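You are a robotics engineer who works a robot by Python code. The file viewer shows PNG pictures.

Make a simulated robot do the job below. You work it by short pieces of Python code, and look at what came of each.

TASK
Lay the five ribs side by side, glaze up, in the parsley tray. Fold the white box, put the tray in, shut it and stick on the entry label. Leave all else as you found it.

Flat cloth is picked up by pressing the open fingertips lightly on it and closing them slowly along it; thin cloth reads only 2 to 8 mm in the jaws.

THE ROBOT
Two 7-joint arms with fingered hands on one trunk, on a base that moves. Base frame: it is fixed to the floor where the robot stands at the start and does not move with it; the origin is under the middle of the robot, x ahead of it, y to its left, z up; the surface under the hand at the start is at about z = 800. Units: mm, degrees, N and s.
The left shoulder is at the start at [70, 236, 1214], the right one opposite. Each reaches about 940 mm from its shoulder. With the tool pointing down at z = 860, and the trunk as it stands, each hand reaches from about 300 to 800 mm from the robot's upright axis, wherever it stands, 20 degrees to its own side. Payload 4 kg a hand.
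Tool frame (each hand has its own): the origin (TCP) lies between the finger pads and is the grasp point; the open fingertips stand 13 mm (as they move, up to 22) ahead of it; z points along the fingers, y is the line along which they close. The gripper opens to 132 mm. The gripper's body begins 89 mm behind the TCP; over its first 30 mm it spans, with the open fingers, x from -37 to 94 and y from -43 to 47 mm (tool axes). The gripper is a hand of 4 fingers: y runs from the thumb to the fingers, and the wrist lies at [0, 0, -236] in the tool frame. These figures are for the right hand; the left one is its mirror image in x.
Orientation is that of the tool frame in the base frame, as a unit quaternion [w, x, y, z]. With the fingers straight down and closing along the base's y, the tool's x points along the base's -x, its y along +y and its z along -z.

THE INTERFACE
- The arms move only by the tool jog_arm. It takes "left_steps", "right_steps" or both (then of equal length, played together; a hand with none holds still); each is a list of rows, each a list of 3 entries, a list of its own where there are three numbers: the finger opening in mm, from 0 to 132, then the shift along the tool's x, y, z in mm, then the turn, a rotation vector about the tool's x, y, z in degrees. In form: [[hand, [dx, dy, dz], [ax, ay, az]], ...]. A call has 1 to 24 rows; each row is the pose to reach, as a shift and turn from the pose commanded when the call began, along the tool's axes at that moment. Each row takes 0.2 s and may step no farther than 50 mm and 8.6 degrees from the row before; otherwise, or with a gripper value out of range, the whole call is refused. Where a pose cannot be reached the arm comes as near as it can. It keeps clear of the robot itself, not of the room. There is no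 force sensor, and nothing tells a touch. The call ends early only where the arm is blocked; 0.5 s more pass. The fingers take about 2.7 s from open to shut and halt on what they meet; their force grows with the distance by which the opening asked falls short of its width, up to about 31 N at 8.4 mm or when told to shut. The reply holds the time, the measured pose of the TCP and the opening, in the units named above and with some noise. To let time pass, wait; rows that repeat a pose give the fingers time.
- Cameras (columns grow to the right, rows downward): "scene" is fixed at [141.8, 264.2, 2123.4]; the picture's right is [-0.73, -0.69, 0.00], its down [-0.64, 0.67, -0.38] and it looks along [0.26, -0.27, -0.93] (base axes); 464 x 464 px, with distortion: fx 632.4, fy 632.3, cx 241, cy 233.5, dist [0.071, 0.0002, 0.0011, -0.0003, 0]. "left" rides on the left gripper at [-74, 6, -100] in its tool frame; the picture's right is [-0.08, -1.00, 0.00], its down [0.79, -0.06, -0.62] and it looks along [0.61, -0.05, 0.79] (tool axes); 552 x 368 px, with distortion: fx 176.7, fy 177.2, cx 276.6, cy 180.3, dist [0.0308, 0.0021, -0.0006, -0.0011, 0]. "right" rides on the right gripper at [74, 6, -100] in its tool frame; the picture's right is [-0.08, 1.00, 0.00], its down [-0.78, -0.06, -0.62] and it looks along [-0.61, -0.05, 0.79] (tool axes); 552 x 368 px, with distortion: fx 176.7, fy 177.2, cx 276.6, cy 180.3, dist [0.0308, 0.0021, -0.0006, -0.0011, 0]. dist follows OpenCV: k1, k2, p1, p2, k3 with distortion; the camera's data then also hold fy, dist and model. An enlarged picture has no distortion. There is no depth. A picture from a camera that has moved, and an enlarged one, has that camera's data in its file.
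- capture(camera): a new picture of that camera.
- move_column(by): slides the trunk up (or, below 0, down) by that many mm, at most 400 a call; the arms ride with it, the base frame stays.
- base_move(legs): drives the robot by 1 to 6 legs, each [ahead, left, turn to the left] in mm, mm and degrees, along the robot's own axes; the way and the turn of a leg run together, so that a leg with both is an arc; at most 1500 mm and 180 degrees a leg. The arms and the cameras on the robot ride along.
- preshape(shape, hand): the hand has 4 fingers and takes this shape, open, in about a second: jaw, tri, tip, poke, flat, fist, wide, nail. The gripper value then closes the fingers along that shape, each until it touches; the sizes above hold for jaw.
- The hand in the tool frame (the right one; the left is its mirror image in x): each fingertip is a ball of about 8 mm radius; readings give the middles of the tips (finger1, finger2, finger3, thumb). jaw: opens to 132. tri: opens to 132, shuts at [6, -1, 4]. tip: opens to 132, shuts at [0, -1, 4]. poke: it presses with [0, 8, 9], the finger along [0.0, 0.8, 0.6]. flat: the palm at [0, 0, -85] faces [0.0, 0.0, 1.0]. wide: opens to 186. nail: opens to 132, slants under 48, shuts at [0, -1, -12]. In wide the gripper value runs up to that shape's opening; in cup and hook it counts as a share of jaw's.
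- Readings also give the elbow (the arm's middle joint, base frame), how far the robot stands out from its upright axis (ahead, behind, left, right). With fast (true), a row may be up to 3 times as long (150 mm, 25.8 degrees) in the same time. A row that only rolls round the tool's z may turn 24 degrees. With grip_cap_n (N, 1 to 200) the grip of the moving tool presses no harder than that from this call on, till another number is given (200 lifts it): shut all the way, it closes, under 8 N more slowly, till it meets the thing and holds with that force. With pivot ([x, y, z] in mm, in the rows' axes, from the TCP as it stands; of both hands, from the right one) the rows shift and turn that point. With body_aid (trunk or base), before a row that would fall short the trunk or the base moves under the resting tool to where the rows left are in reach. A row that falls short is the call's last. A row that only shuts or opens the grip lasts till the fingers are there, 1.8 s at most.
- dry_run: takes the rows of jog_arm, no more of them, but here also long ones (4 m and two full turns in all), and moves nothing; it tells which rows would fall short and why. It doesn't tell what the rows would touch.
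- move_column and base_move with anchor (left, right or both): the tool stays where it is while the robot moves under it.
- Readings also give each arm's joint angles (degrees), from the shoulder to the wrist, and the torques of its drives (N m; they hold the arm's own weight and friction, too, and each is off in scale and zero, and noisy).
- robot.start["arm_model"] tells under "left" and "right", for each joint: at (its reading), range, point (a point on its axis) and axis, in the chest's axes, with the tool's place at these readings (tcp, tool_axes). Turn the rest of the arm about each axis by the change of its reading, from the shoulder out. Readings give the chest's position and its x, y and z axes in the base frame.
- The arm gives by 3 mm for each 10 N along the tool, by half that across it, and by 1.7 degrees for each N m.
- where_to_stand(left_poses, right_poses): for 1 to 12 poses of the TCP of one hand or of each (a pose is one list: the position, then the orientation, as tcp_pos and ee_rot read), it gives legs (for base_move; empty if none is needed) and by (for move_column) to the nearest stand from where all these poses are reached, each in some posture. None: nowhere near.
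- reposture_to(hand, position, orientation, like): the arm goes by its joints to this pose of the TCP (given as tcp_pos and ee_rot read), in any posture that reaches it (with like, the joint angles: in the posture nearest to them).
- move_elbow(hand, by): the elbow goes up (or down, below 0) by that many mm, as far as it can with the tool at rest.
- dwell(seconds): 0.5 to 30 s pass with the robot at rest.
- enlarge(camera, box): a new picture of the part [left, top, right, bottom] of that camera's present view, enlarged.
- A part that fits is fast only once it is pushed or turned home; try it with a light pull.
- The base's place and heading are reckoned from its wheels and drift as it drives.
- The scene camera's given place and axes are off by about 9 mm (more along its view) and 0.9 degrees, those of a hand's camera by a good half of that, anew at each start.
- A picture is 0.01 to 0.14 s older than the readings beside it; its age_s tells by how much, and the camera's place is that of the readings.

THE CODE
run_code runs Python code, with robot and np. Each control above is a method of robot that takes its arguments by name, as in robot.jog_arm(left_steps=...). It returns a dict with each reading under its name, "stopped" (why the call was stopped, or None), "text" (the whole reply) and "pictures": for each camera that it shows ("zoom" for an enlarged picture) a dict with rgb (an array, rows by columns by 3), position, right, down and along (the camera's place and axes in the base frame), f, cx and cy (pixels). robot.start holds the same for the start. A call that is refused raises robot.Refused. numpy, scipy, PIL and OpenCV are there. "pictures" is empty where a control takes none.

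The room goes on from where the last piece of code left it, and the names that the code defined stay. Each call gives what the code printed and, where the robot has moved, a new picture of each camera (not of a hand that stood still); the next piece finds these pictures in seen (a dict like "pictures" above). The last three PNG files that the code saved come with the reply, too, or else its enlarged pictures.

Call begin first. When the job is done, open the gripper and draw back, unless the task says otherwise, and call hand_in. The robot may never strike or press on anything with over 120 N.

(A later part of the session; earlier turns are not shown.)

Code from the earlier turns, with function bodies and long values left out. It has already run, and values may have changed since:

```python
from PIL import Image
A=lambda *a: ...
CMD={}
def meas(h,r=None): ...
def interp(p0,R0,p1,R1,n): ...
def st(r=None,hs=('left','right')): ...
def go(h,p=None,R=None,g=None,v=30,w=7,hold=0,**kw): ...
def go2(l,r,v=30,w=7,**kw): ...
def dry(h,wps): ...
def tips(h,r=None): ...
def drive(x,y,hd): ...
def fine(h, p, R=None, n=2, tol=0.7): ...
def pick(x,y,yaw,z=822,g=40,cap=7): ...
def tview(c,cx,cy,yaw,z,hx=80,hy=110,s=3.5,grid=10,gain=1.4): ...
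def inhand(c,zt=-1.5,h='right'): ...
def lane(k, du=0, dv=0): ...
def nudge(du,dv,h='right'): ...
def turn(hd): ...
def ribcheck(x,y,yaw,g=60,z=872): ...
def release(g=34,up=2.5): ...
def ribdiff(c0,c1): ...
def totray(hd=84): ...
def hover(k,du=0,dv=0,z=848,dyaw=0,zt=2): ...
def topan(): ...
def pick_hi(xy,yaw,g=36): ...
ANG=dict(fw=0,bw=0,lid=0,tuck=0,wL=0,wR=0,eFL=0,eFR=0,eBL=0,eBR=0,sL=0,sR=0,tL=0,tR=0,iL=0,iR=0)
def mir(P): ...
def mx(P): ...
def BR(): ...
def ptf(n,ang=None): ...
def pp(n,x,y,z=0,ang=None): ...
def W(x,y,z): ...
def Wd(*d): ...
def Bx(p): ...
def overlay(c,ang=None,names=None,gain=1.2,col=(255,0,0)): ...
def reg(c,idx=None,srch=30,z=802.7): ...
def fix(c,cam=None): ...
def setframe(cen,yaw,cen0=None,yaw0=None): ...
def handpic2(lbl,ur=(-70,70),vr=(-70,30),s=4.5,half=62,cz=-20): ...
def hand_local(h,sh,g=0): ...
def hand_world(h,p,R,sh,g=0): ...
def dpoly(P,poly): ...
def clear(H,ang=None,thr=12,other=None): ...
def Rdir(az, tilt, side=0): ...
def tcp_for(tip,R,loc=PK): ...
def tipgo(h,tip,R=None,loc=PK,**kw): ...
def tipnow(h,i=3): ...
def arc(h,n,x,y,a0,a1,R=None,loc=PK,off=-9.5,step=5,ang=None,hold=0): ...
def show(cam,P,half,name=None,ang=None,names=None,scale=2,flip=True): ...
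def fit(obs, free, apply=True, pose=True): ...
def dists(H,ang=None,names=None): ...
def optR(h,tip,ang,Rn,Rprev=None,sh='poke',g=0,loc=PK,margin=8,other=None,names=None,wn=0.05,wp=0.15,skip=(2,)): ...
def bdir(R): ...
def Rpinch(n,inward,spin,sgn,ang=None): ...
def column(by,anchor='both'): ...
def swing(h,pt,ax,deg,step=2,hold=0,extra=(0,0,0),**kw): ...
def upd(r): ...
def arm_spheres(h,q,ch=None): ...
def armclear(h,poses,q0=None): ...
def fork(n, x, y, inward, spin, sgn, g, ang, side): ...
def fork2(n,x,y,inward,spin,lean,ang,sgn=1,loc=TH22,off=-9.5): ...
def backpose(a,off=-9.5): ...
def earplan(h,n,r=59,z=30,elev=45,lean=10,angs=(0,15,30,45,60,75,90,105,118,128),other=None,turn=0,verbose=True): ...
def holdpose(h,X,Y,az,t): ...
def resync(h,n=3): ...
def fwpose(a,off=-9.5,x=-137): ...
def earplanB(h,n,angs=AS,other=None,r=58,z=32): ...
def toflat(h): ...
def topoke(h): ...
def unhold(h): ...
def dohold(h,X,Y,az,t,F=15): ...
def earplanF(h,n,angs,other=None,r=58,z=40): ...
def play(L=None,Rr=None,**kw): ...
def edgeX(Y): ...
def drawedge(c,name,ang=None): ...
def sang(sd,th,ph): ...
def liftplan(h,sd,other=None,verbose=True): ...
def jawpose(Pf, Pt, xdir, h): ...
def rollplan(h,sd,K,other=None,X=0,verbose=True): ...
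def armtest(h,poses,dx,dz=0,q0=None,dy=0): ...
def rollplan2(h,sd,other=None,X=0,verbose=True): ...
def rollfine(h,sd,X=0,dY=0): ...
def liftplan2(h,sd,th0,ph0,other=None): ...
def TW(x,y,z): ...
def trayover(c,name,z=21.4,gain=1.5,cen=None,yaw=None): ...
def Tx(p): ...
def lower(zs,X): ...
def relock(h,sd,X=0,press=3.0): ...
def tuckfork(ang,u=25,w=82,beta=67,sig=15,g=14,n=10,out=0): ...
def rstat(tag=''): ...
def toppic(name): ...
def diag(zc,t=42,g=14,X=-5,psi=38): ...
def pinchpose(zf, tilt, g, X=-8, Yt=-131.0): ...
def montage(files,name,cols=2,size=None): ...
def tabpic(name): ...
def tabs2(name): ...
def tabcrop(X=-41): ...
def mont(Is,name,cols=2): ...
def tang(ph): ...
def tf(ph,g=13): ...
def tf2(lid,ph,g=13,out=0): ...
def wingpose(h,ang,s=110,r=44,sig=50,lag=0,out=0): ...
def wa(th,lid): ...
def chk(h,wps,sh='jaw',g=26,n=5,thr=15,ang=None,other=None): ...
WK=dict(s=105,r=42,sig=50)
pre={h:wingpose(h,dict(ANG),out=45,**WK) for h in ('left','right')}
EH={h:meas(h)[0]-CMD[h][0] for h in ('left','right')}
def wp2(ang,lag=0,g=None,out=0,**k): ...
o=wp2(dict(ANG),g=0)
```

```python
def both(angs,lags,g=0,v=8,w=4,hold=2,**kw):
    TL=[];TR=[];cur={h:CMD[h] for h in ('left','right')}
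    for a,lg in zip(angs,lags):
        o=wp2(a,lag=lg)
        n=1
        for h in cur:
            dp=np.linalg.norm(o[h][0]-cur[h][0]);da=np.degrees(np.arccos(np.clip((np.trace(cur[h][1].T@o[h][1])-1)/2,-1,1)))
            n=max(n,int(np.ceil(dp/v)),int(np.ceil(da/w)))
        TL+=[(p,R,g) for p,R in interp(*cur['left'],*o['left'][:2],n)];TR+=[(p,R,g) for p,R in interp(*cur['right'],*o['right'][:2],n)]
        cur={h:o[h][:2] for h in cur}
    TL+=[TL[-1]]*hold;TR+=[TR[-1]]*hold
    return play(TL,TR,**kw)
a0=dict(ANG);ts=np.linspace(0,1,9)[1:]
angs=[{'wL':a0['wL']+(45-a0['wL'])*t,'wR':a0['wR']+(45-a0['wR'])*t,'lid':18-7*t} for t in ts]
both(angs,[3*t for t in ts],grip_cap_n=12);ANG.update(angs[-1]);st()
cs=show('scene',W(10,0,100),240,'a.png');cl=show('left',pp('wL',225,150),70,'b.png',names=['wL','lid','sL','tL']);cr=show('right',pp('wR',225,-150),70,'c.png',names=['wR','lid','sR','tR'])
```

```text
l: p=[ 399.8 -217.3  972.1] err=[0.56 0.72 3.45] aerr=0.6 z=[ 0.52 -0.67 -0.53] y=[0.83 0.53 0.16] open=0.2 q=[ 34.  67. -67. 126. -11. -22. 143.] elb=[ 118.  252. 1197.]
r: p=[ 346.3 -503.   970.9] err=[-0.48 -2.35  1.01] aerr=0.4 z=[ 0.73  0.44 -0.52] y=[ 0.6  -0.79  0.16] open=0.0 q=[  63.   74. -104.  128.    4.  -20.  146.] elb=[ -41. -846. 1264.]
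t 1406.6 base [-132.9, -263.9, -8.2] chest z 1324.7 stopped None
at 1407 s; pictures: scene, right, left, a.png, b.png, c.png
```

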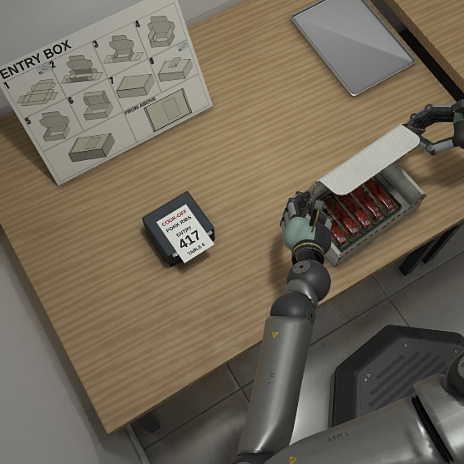

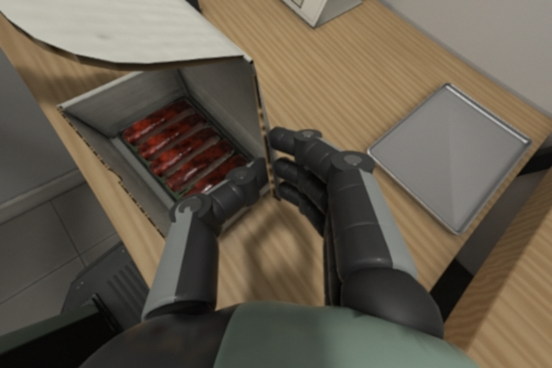

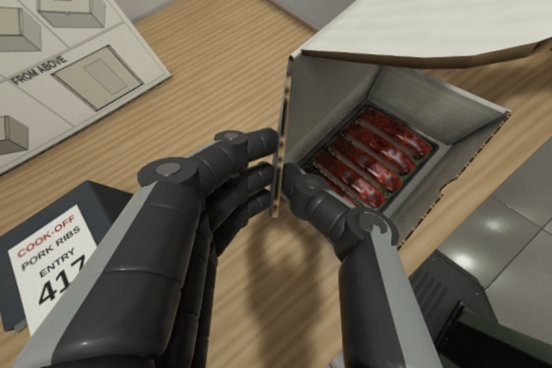

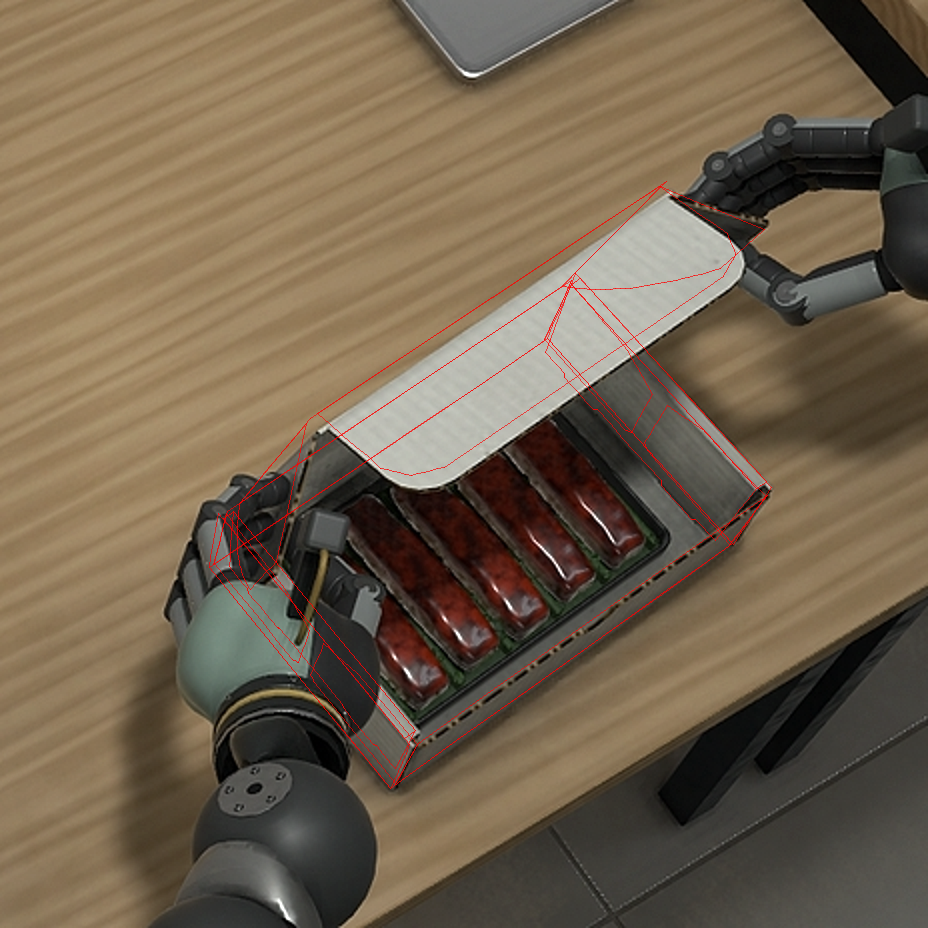

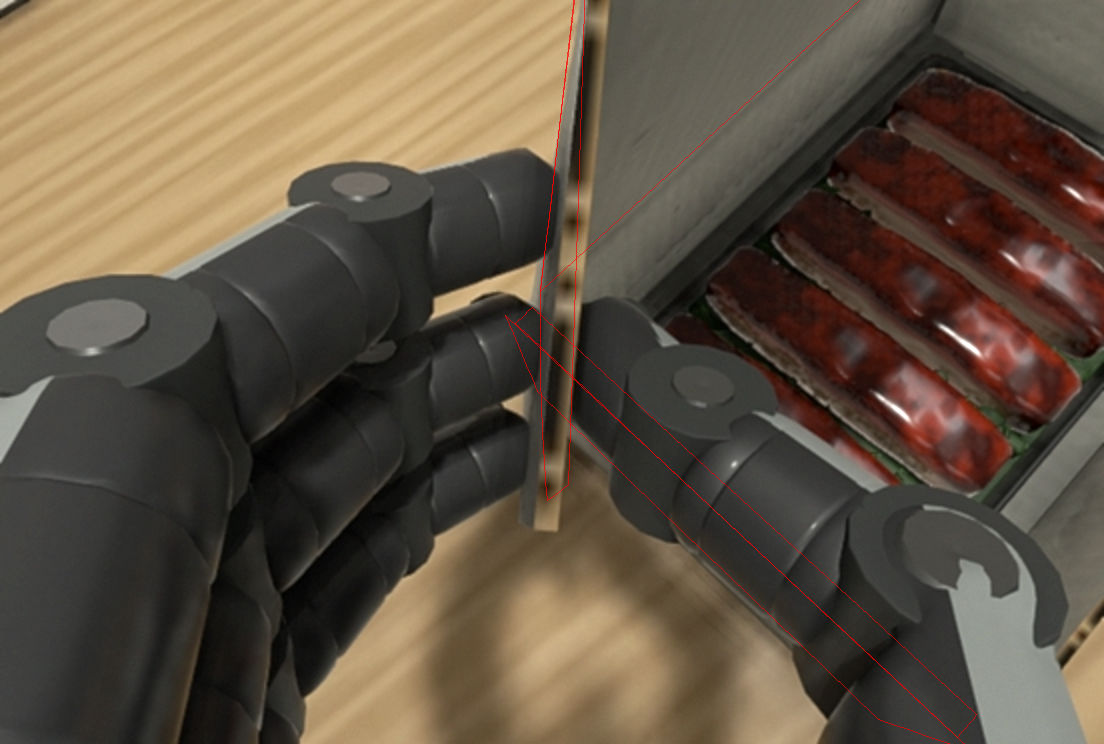

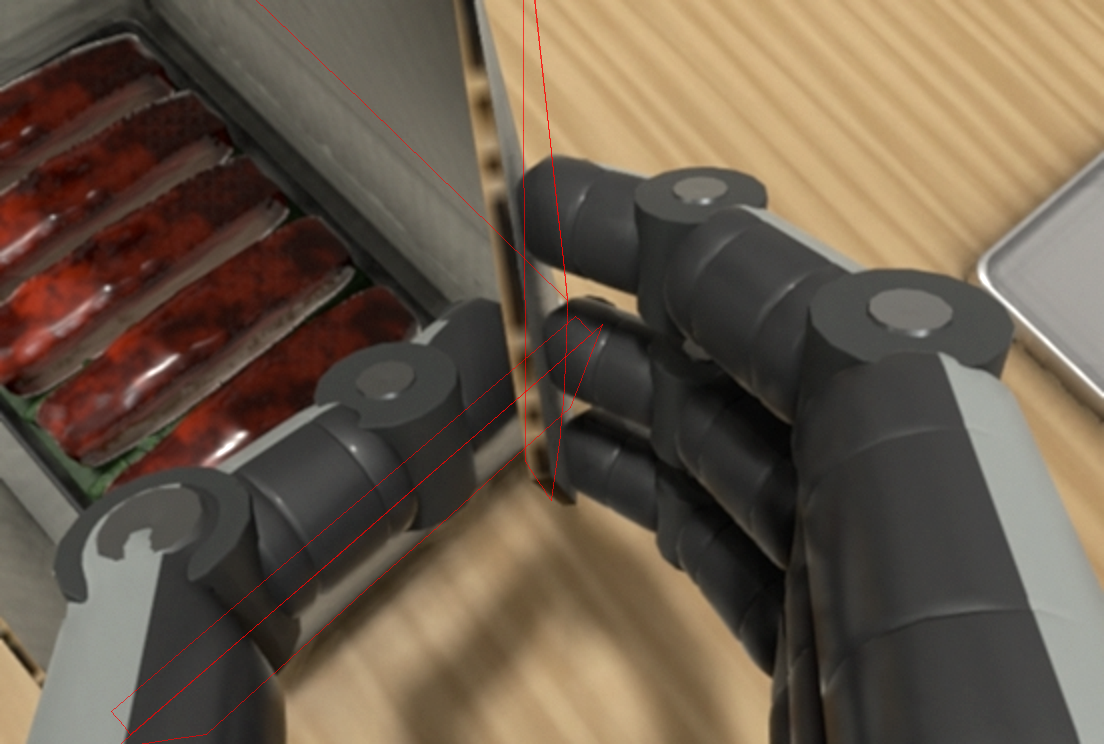

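```python
ths=[52,59,66,73,80,87,93];angs=[{'wL':t,'wR':t,'lid':11-2*(t-45)/48} for t in ths];lags=[3+7*(t-45)/48 for t in ths]
ok=True
for h in ('left','right'):
    P=[wp2(a,lag=lg)[h][:2] for a,lg in zip(angs,lags)]+[wp2(wa(93,l),lag=10)[h][:2] for l in (20,32,44)]
    t=dry(h,P);print(t[:300]);ok&=t.startswith('every')
    for s_ in armclear(h,P)[::3]:print(s_)
if ok:
    both(angs,lags);ANG.update(angs[-1]);st()
    cs=show('scene',W(10,0,100),240,'a.png');cl=show('left',pp('wL',200,140),70,'b.png',names=['wL','lid','sL','tL','iL']);cr=show('right',pp('wR',200,-140),70,'c.png',names=['wR','lid','sR','tR','iR'])
```

```text
every row is in reach
left fingertips at the last pose, as now bent (base frame): [[343.0, -238.0, 940.0], [345.0, -236.0, 917.0], [349.0, -235.0, 894.0], [339.0, -251.0, 915.0]]
q=[ 31.  65. -67. 127.  -5. -28. 143.] e=0 m=17 skewer=709 table2=640 box/table=155
q=[ 24.  55. -70. 130.  18. -49. 132.] e=0 m=14 skewer=657 table2=580 box/table=143
q=[ 18.  34. -74. 127.  67. -58.  91.] e=0 m=17 skewer=596 table2=517 box/table=129
q=[  8.  30. -86.  99.  78.  -1. 107.] e=0 m=6 skewer=622 table2=478 box/table=111
every row is in reach
right fingertips at the last pose, as now bent (base frame): [[301.0, -462.0, 940.0], [303.0, -465.0, 918.0], [306.0, -469.0, 895.0], [303.0, -449.0, 916.0]]
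q=[  61.   72. -105.  129.   10.  -27.  147.] e=0 m=15 skewer=178 table2=209 box/table=156
q=[  51.   62. -105.  133.   35.  -49.  138.] e=0 m=11 skewer=198 table2=205 box/table=143
q=[ 34.  41. -95. 130.  84. -61.  95.] e=0 m=0 skewer=193 table2=181 box/table=129
q=[  8.  33. -89. 100.  84.  -2. 108.] e=0 m=0 skewer=310 table2=174 box/table=96
l: p=[ 383.2 -247.4  970.8] err=[0.11 1.95 2.78] aerr=0.4 z=[ 0.83 -0.24 -0.5 ] y=[0.29 0.96 0.02] open=0.2 q=[ 19.  34. -76. 129.  72. -58.  88.] elb=[ 101.  109. 1033.]
r: p=[ 343.2 -466.8  969.7] err=[ 0.5  -1.16  0.45] aerr=0.3 z=[ 0.86 -0.06 -0.5 ] y=[-0.06 -1.    0.02] open=1.0 q=[ 29.  40. -89. 131.  84. -59.  91.] elb=[  13. -724. 1072.]
t 1409.9 base [-132.9, -263.9, -8.1] chest z 1321.0 stopped None
at 1410 s; pictures: scene, right, left, a.png, b.png, c.png
```

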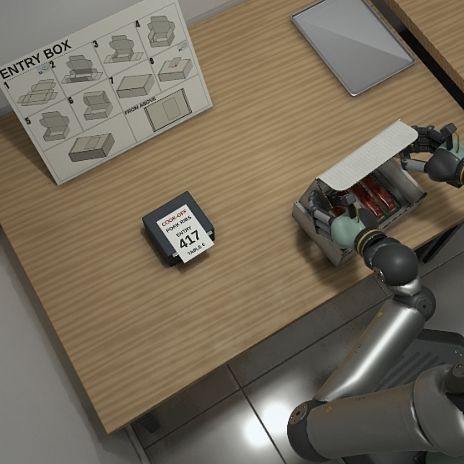

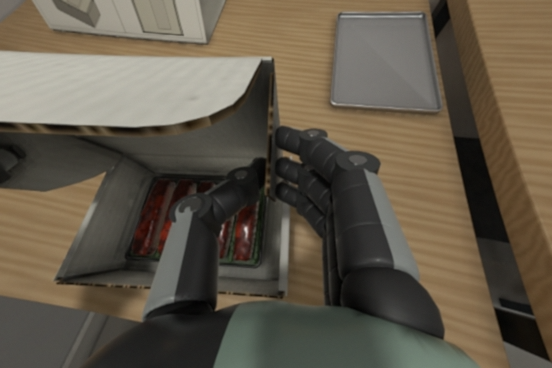

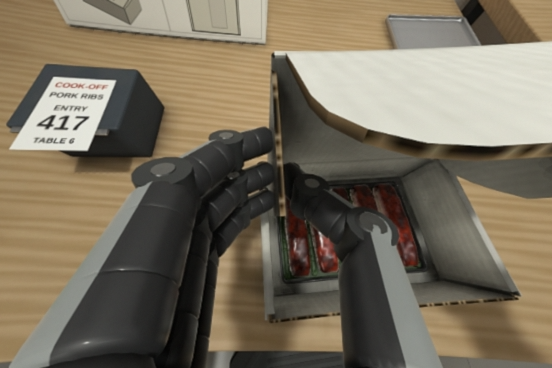

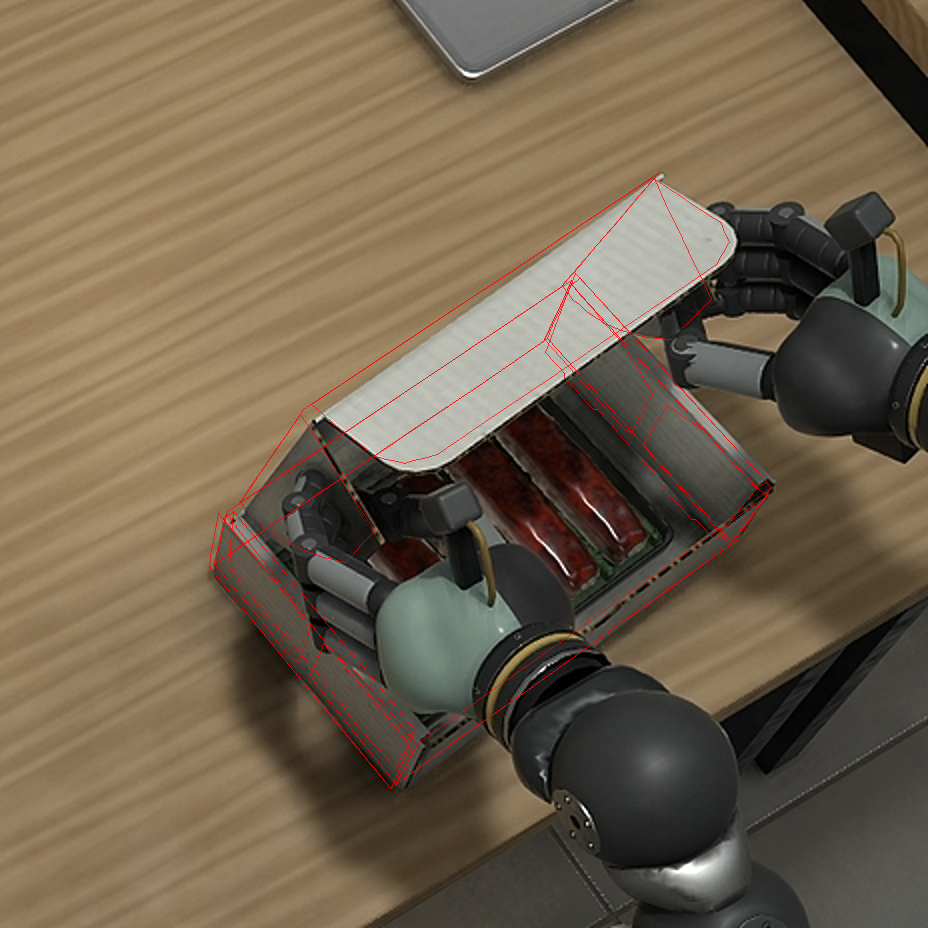

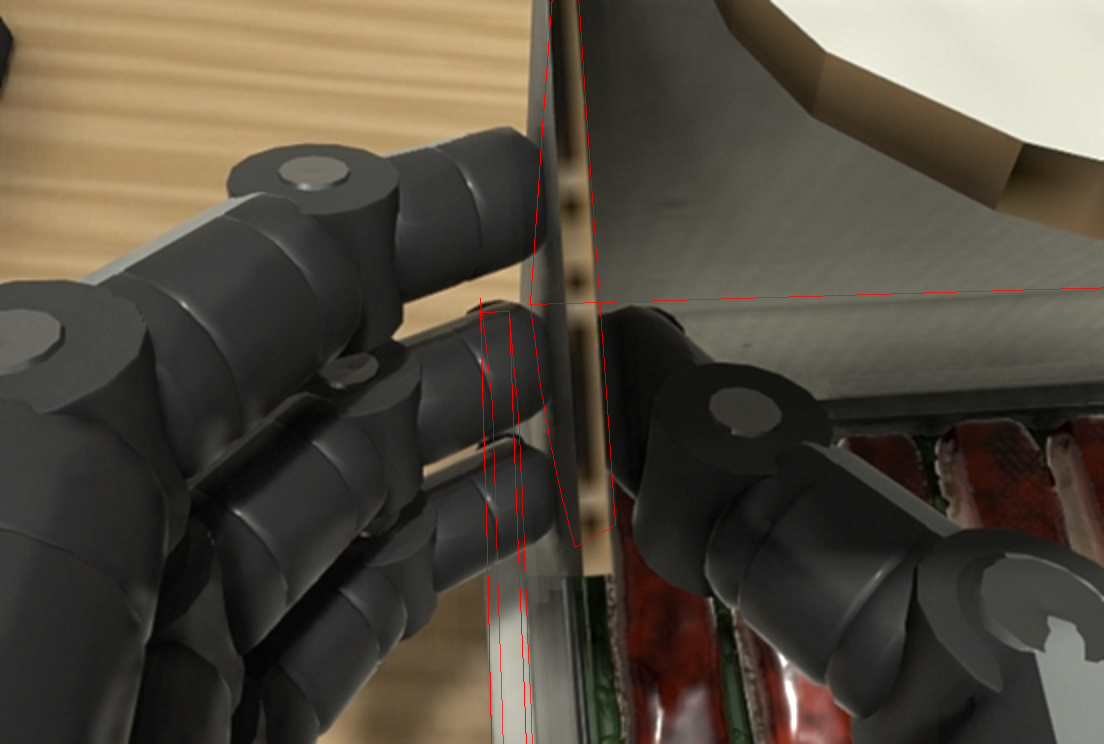

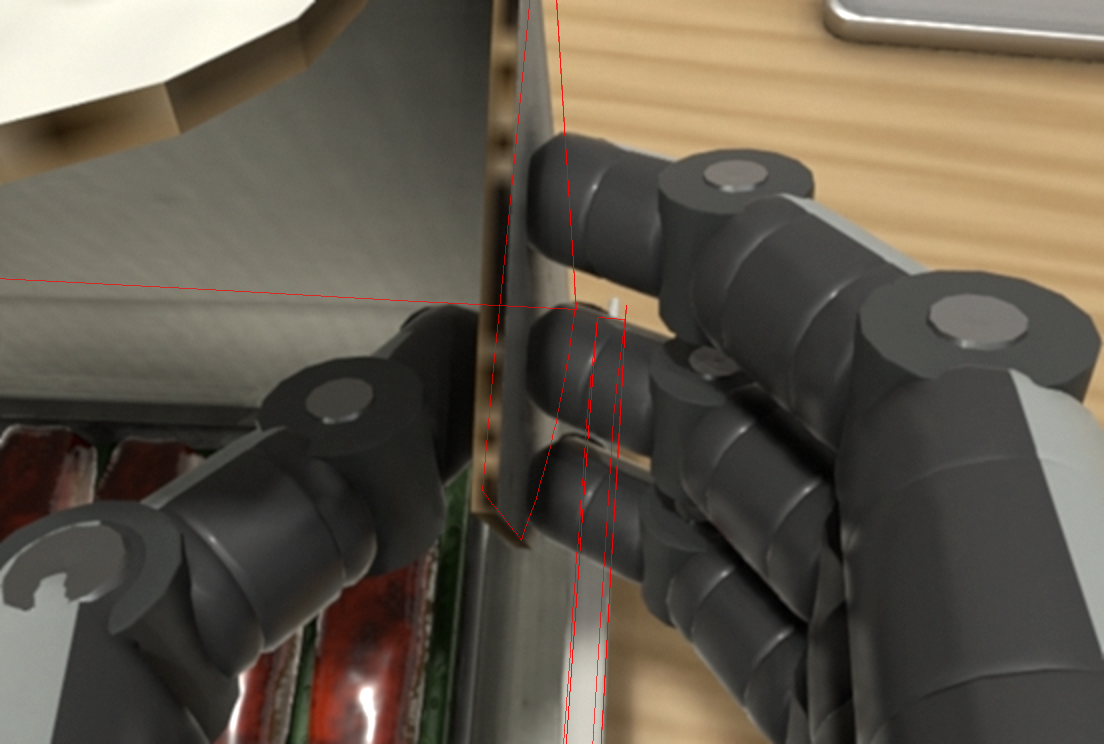

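```python
obs=[(cs,'lid',(302,-110.5),(660,178)),(cs,'lid',(302,110.5),(314,422)),(cs,'fw',(-149.5,-118.5),(771,484)),(cs,'base',(-78.5,121.5),(397,789)),(cs,'sL',(78.5,193.5),(227,515)),
(cl,'wL',(273.5,173.5),(597,575)),(cr,'wR',(273.5,-173.5),(478,512)),(cr,'wR',(217,-173.5),(524,545)),(cr,'sR',(78.5,-193.5),(614,300))]
fit(obs,['lid','wL','wR'])
for h,c in(('left',cl),('right',cr)): print(h,Bx(c['position']).round(1),Bx(tips(h)).round(1).tolist())
cl=show('left',pp('wL',200,140),110,'b.png',names=['wL','lid','sL','tL','iL','fw']);cr=show('right',pp('wR',200,-140),110,'c.png',names=['wR','lid','sR','tR','iR','fw'])
```

```text
box [ 348.86 -357.43] -9.21 {'lid': np.float64(10.8), 'wL': np.float64(89.7), 'wR': np.float64(94.4)} res [1.7 0.6 2.9 0.3 2.9 1.3 0.6 0.7 3.1]
left [-24.5 119.8 270.1] [[33.8, 122.5, 187.9], [21.7, 121.1, 167.2], [10.5, 121.5, 148.2], [17.1, 107.2, 168.5]]
right [ -39.9 -118.3  282.2] [[29.1, -116.0, 186.3], [17.0, -116.1, 166.8], [4.7, -116.1, 147.9], [13.7, -99.1, 167.8]]
at 1410 s; pictures: b.png, c.png
```

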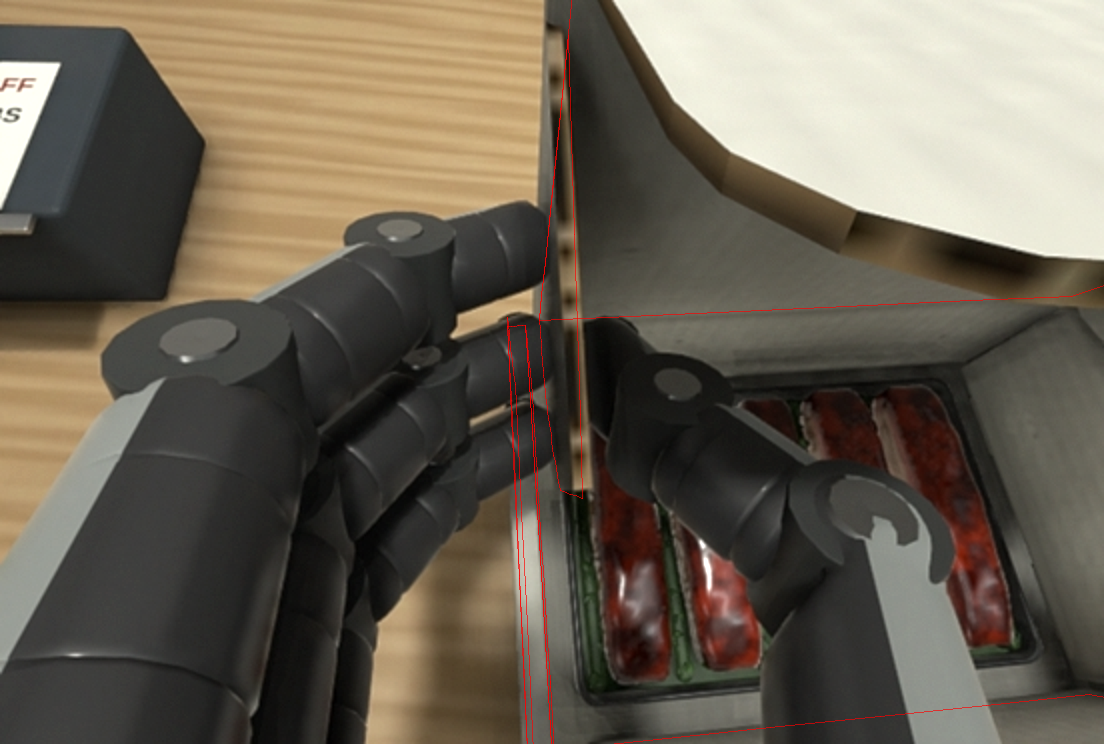

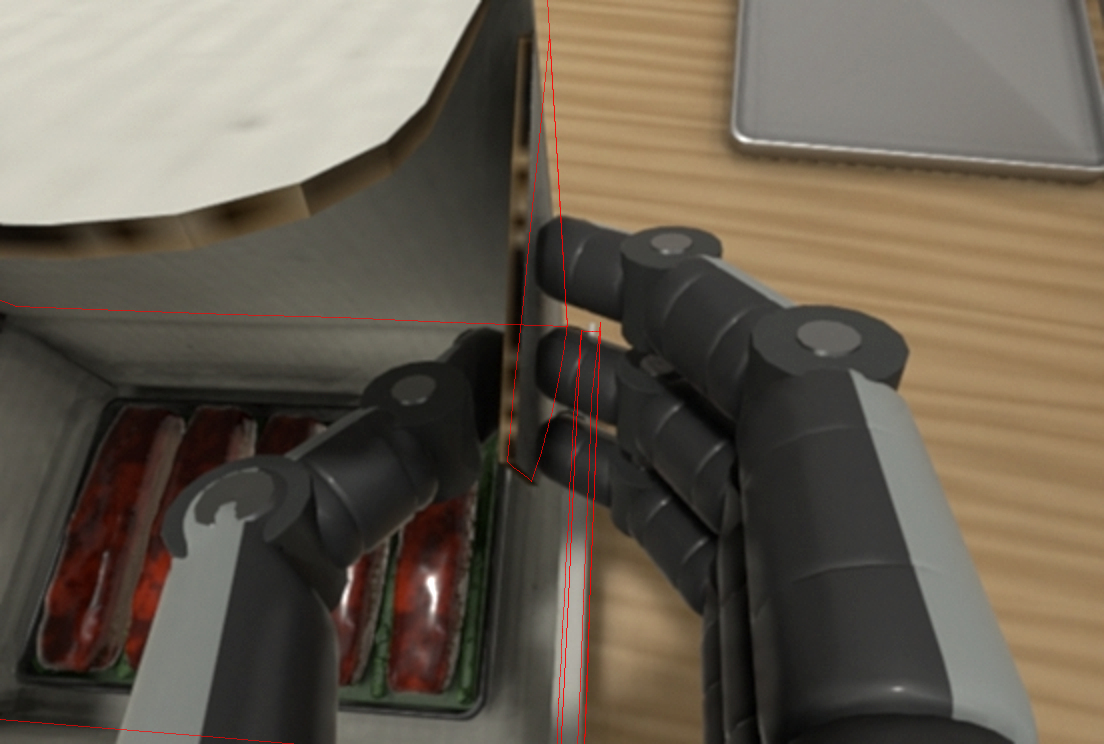

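```python
from scipy.spatial.transform import Rotation as Rot
def rotlid(d,step=2.5,hold=2,g=0,**kw):
    c=pp('lid',150,0,0);ax=-Wd(0,1,0);n=int(np.ceil(abs(d)/step));T={}
    for h in ('left','right'):
        p,R=CMD[h];T[h]=[]
        for k in range(1,n+1):
            Q=Rot.from_rotvec(ax*np.radians(d*k/n)).as_matrix();T[h].append((c+Q@(p-c),Q@R,g))
        T[h]+=[T[h][-1]]*hold
    r=play(T['left'],T['right'],**kw);ANG['lid']+=d;return r
go('left',CMD['left'][0]+Wd(0,-3,0),v=2,hold=1);ANG['wL']=93
rotlid(18);st()
cs=show('scene',W(10,0,100),240,'a.png');cl=show('left',pp('wL',200,140),90,'b.png',names=['wL','lid','sL','tL','iL','fw']);cr=show('right',pp('wR',200,-140),90,'c.png',names=['wR','lid','sR','tR','iR','fw'])
```

```text
l: p=[ 355.8 -245.7  948.4] err=[-0.82  2.4   3.8 ] aerr=0.6 z=[ 0.94 -0.26 -0.21] y=[0.28 0.96 0.06] open=0.2 q=[  7.  33. -77. 120.  70. -24.  93.] elb=[  40.  117. 1020.]
r: p=[ 316.6 -462.6  946.6] err=[ 0.01 -1.2   2.45] aerr=0.4 z=[ 0.97 -0.08 -0.21] y=[-0.08 -1.    0.05] open=0.4 q=[  9.  38. -82. 122.  77. -24.  96.] elb=[ -75. -701. 1035.]
t 1413.0 base [-132.9, -263.9, -8.1] chest z 1321.9 stopped None
at 1413 s; pictures: scene, right, left, a.png, b.png, c.png
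```

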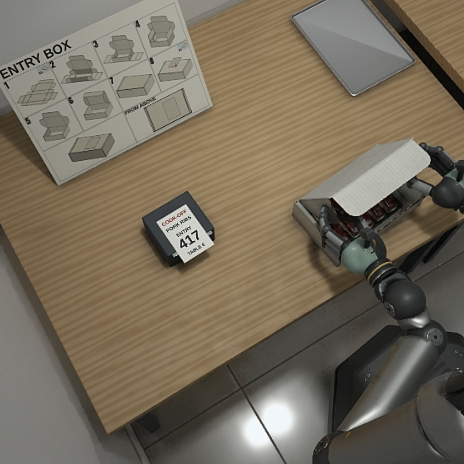

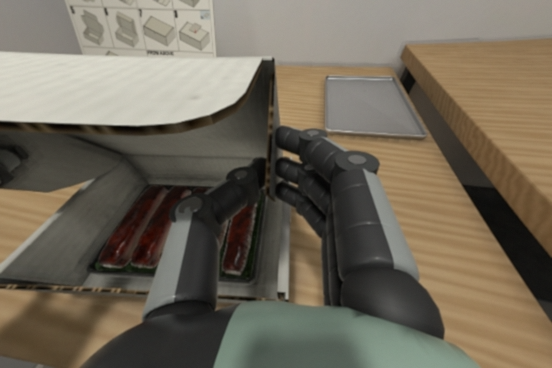

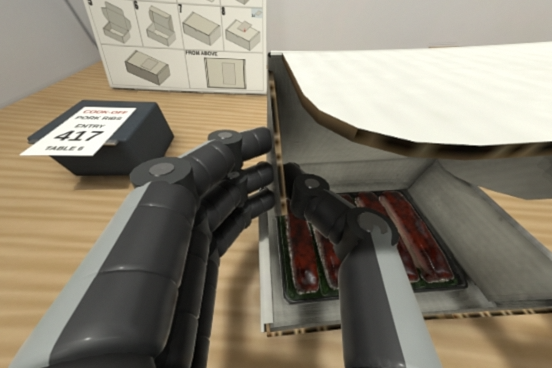

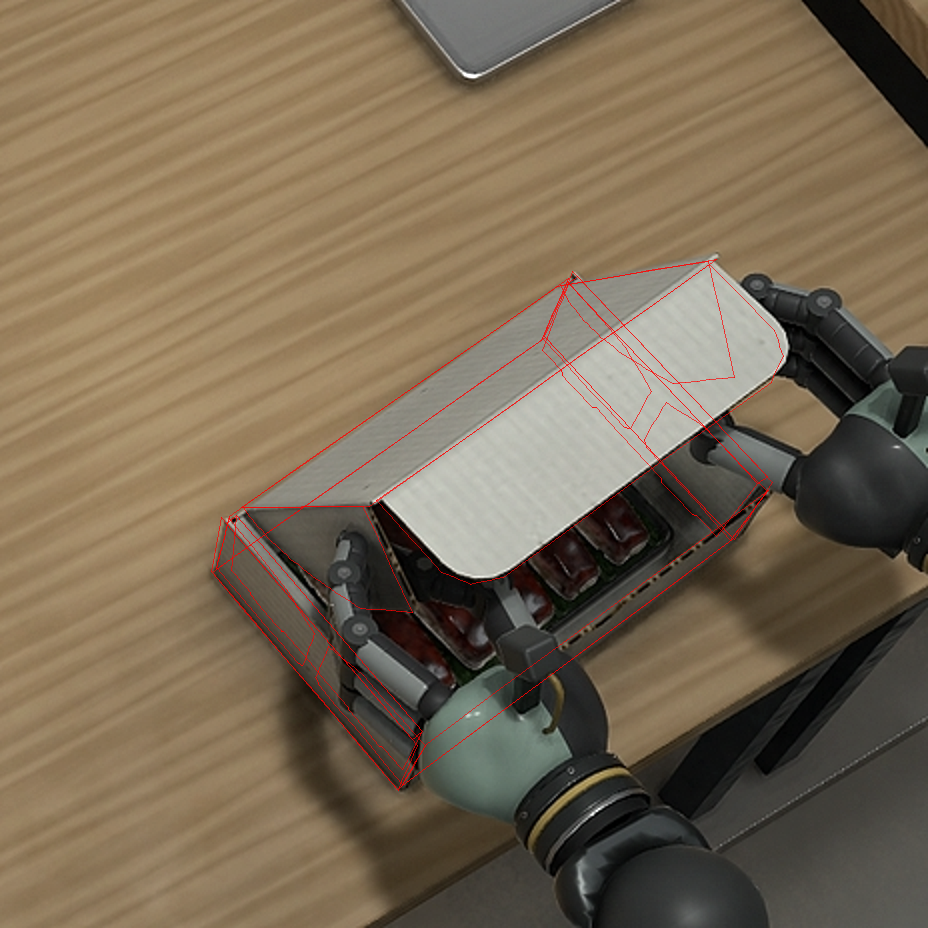

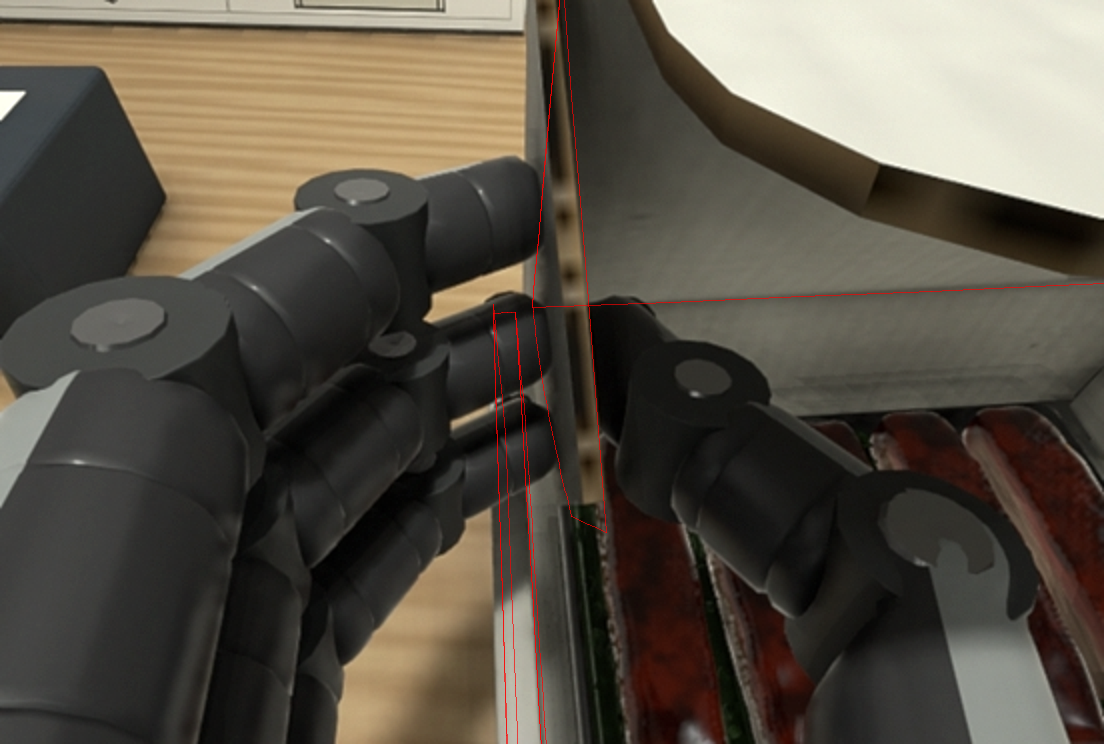

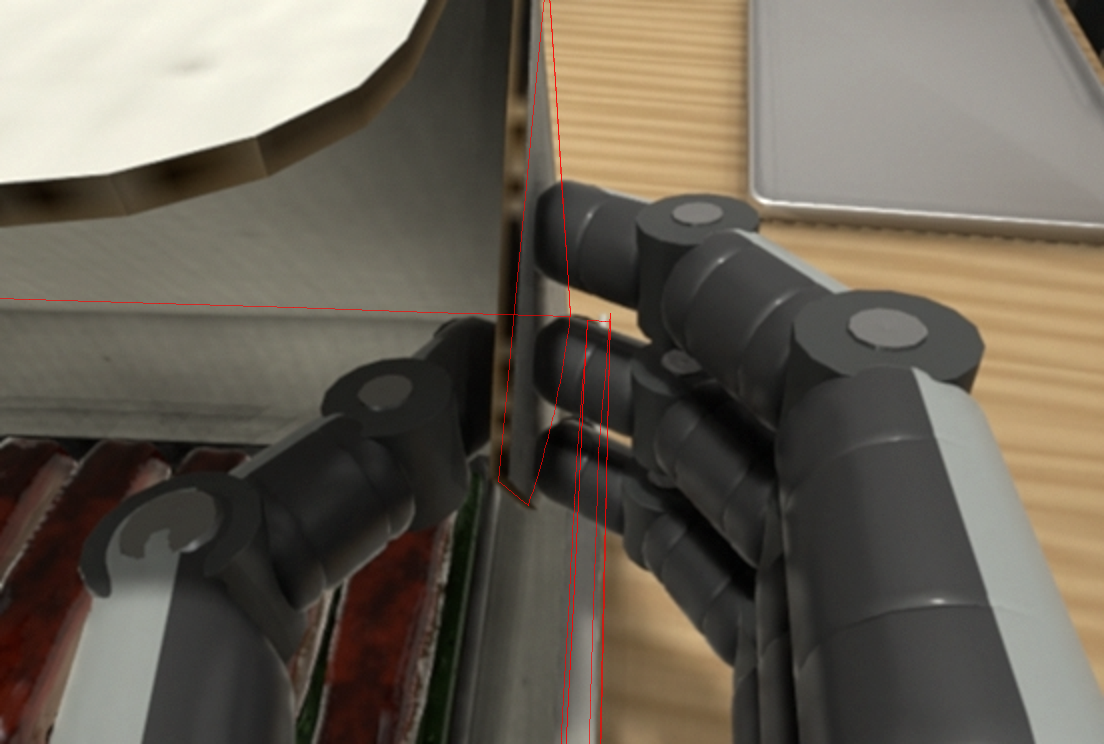

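```python
c=pp('lid',150,0,0);ax=-Wd(0,1,0)
for d in (8,16,20):
    Q=Rot.from_rotvec(ax*np.radians(d)).as_matrix();a={'lid':ANG['lid']+d}
    for h in ('left','right'):
        p,R=meas(h);P=(c+Q@(p-c),Q@R);print(d,h,clear(hand_world(h,*P,'jaw',2),a,thr=22),armclear(h,[P]))
```

```text
8 left lid/ftip:12 wL/ftip:-1 wL/finger:17 wL/ttip:-2 wL/thumb:2 ['q=[  5.  33. -79. 112.  72. -12.  98.] e=0 m=12 skewer=616 table2=481 box/table=137']
8 right lid/ftip:15 wR/ftip:-2 wR/finger:16 wR/ttip:-1 wR/thumb:3 ['q=[  8.  37. -84. 113.  79. -13. 101.] e=0 m=5 skewer=306 table2=180 box/table=129']
16 left lid/ftip:12 wL/ftip:-1 wL/finger:17 wL/ttip:-2 wL/thumb:2 sL/ftip:17 sL/finger:21 tL/ftip:17 tL/finger:21 iL/ftip:17 ['q=[  5.  30. -81. 103.  74.  -1. 103.] e=0 m=10 skewer=619 table2=476 box/table=118']
16 right lid/ftip:15 wR/ftip:-2 wR/finger:16 wR/ttip:-1 wR/thumb:3 eFR/ftip:19 sR/ftip:14 sR/finger:17 tR/ftip:13 tR/finger:17 iR/ftip:14 iR/finger:21 ['q=[  7.  33. -86. 103.  82.  -2. 107.] e=0 m=2 skewer=316 table2=177 box/table=99']
20 left fw/thumb:20 lid/ftip:12 wL/ftip:-1 wL/finger:17 wL/ttip:-2 wL/thumb:2 eFL/ftip:17 eFL/finger:22 sL/ftip:10 sL/finger:15 tL/ftip:10 tL/finger:15 iL/ftip:11 iL/finger:20 ['q=[  4.  28. -81.  97.  76.   4. 106.] e=0 m=8 skewer=619 table2=474 box/table=106']
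20 right fw/finger:21 fw/thumb:17 lid/ftip:15 wR/ftip:-2 wR/finger:16 wR/ttip:-1 wR/thumb:3 eFR/ftip:12 eFR/finger:17 sR/ftip:6 sR/finger:10 tR/ftip:6 tR/finger:10 iR/ftip:7 iR/finger:15 ['q=[  6.  31. -86.  97.  83.   2. 111.] e=0 m=1 skewer=321 table2=176 box/table=85']
at 1413 s; pictures: none, as the robot has not moved
```

```python
rotlid(18);st()
cs=show('scene',W(10,0,100),240,'a.png');cl=show('left',pp('wL',200,140),120,'b.png',names=[]);cr=show('right',pp('wR',200,-140),120,'c.png',names=[])
```

```text
l: p=[ 339.7 -242.7  917.4] err=[0.65 2.55 3.21] aerr=0.1 z=[ 0.96 -0.27  0.1 ] y=[0.26 0.96 0.1 ] open=0.2 q=[ -1.  28. -74. 101.  69.   6. 102.] elb=[ -3.  93. 998.]
r: p=[ 299.4 -461.7  914.6] err=[-0.01 -3.08  2.5 ] aerr=0.2 z=[ 0.99 -0.08  0.11] y=[-0.09 -0.99  0.08] open=0.3 q=[ -5.  31. -70. 102.  71.   7. 105.] elb=[-133. -658. 1007.]
t 1415.0 base [-132.9, -263.9, -8.1] chest z 1322.0 stopped None
at 1415 s; pictures: scene, right, left, a.png, b.png, c.png
```

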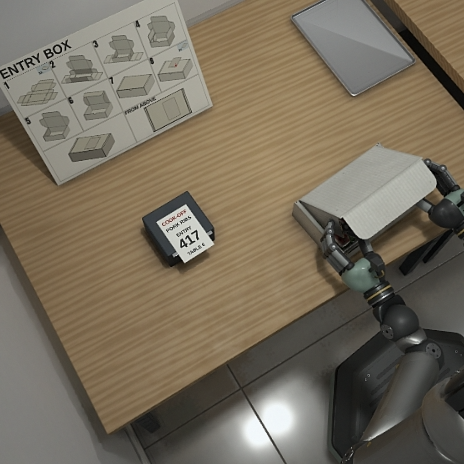

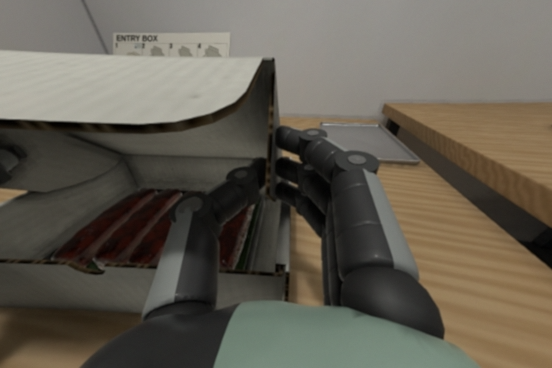

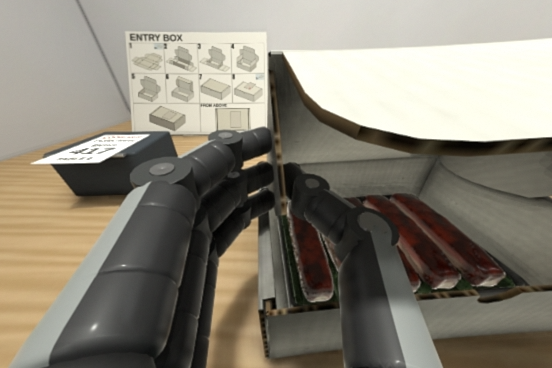

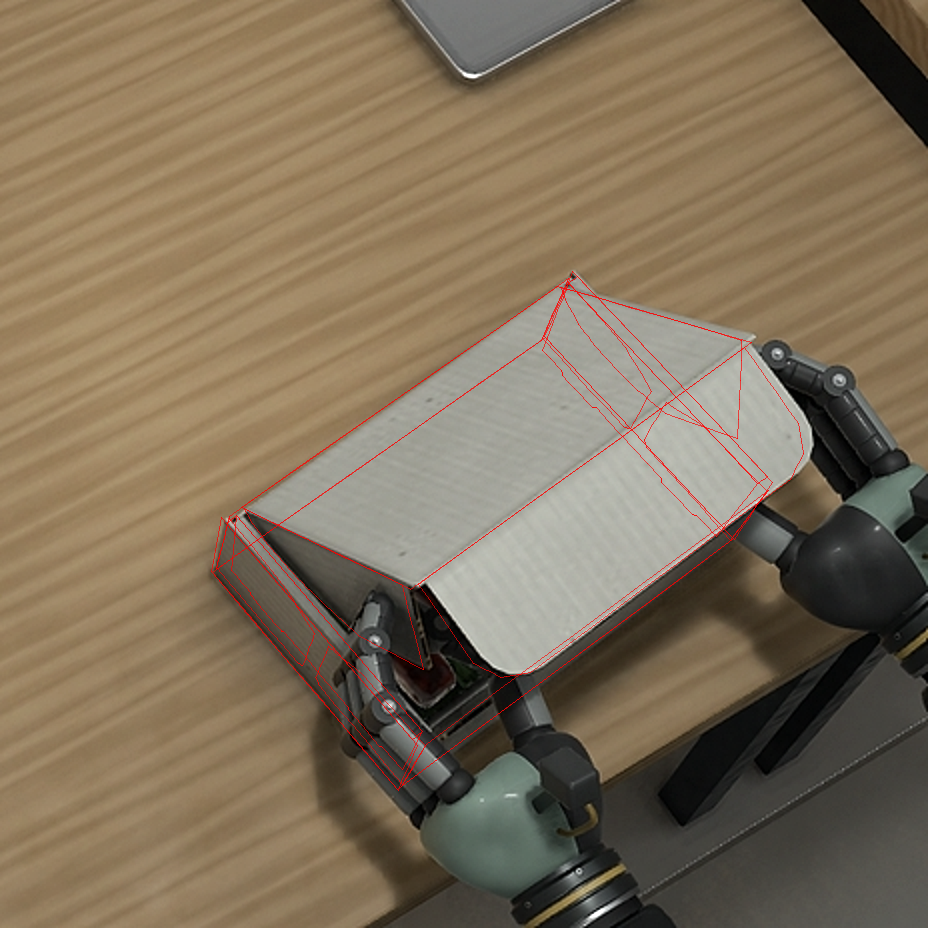

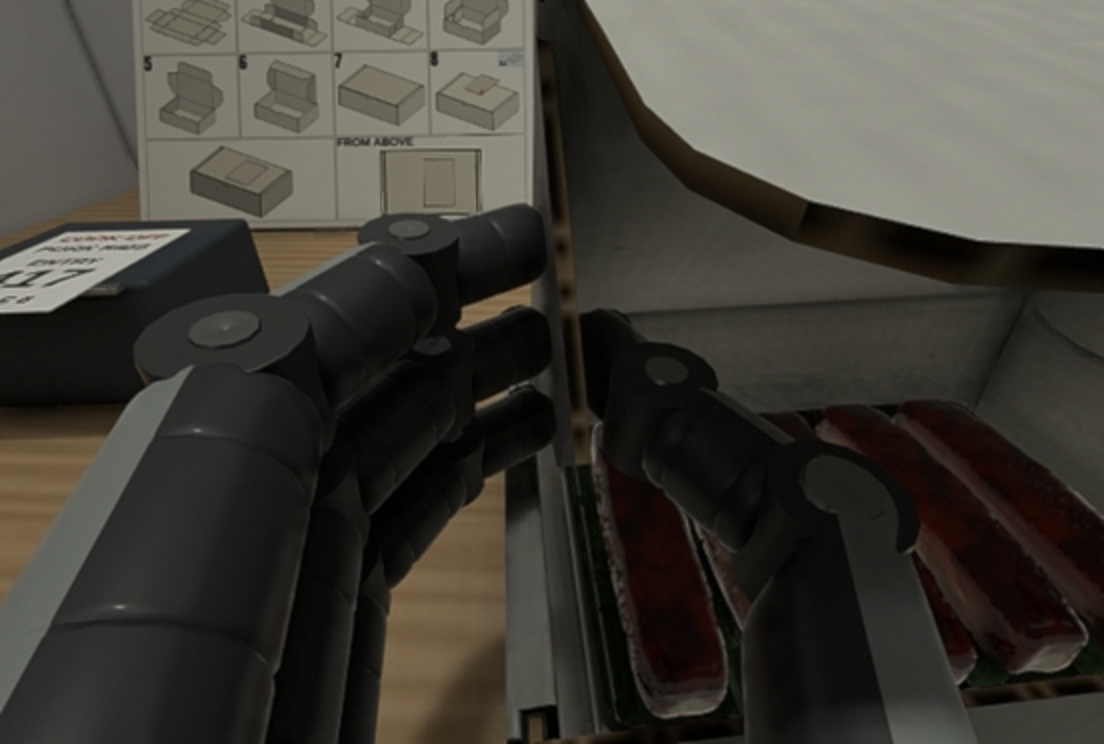

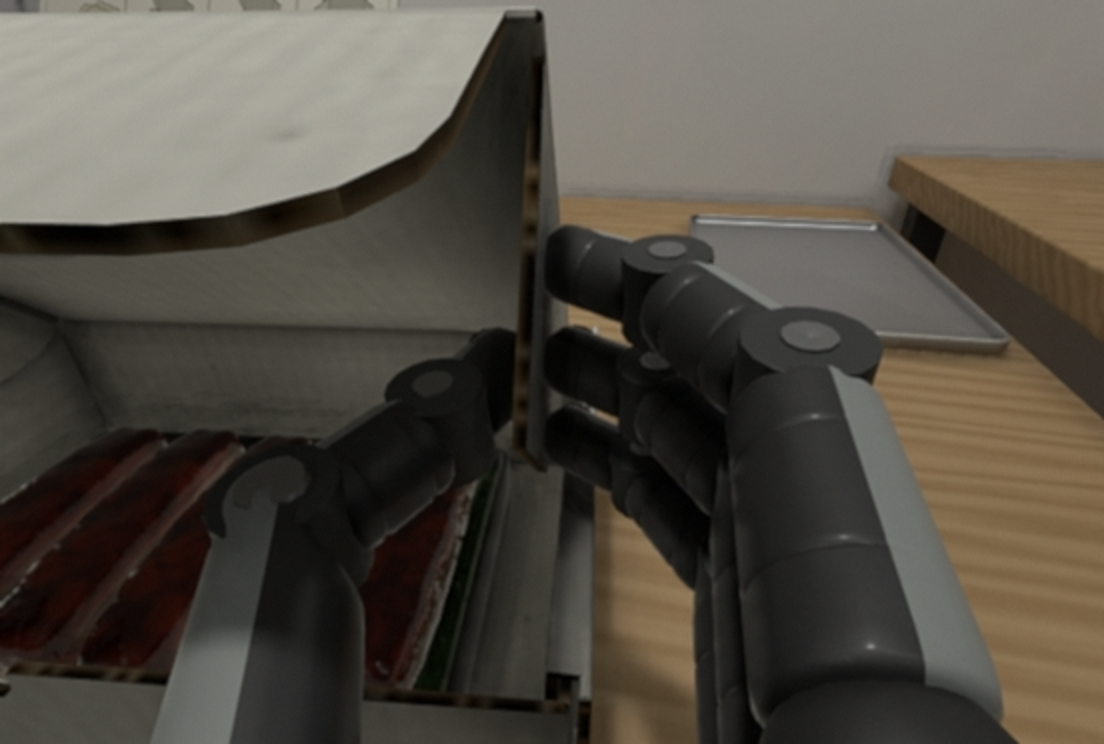

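```python
c=show('left',A(900,0,900),200,names=[]) if False else None
z=robot.enlarge(camera='left',box=[115,25,285,140]);Image.fromarray(z['pictures']['zoom']['rgb']).save('card.png')
for g in (6,12,26):
    go2((None,None,g),(None,None,g),grip_cap_n=200);robot.dwell(seconds=0.5)
go2((None,None,26),(None,None,26));st()
cs=show('scene',W(10,0,100),240,'a.png')
```

```text
l: p=[ 339.1 -247.   915.6] err=[ 0.05 -1.75  1.41] aerr=0.3 z=[ 0.96 -0.27  0.1 ] y=[0.26 0.96 0.1 ] open=26.3 q=[ -1.  28. -74. 101.  69.   6. 102.] elb=[ -7.  95. 998.]
r: p=[ 300.  -457.8  914.1] err=[0.59 0.82 2.  ] aerr=0.4 z=[ 0.99 -0.08  0.11] y=[-0.09 -0.99  0.08] open=26.8 q=[ -5.  31. -70. 102.  70.   7. 105.] elb=[-132. -657. 1008.]
t 1420.0 base [-132.9, -263.9, -8.1] chest z 1321.9 stopped None
at 1420 s; pictures: scene, right, left, card.png, a.png
```

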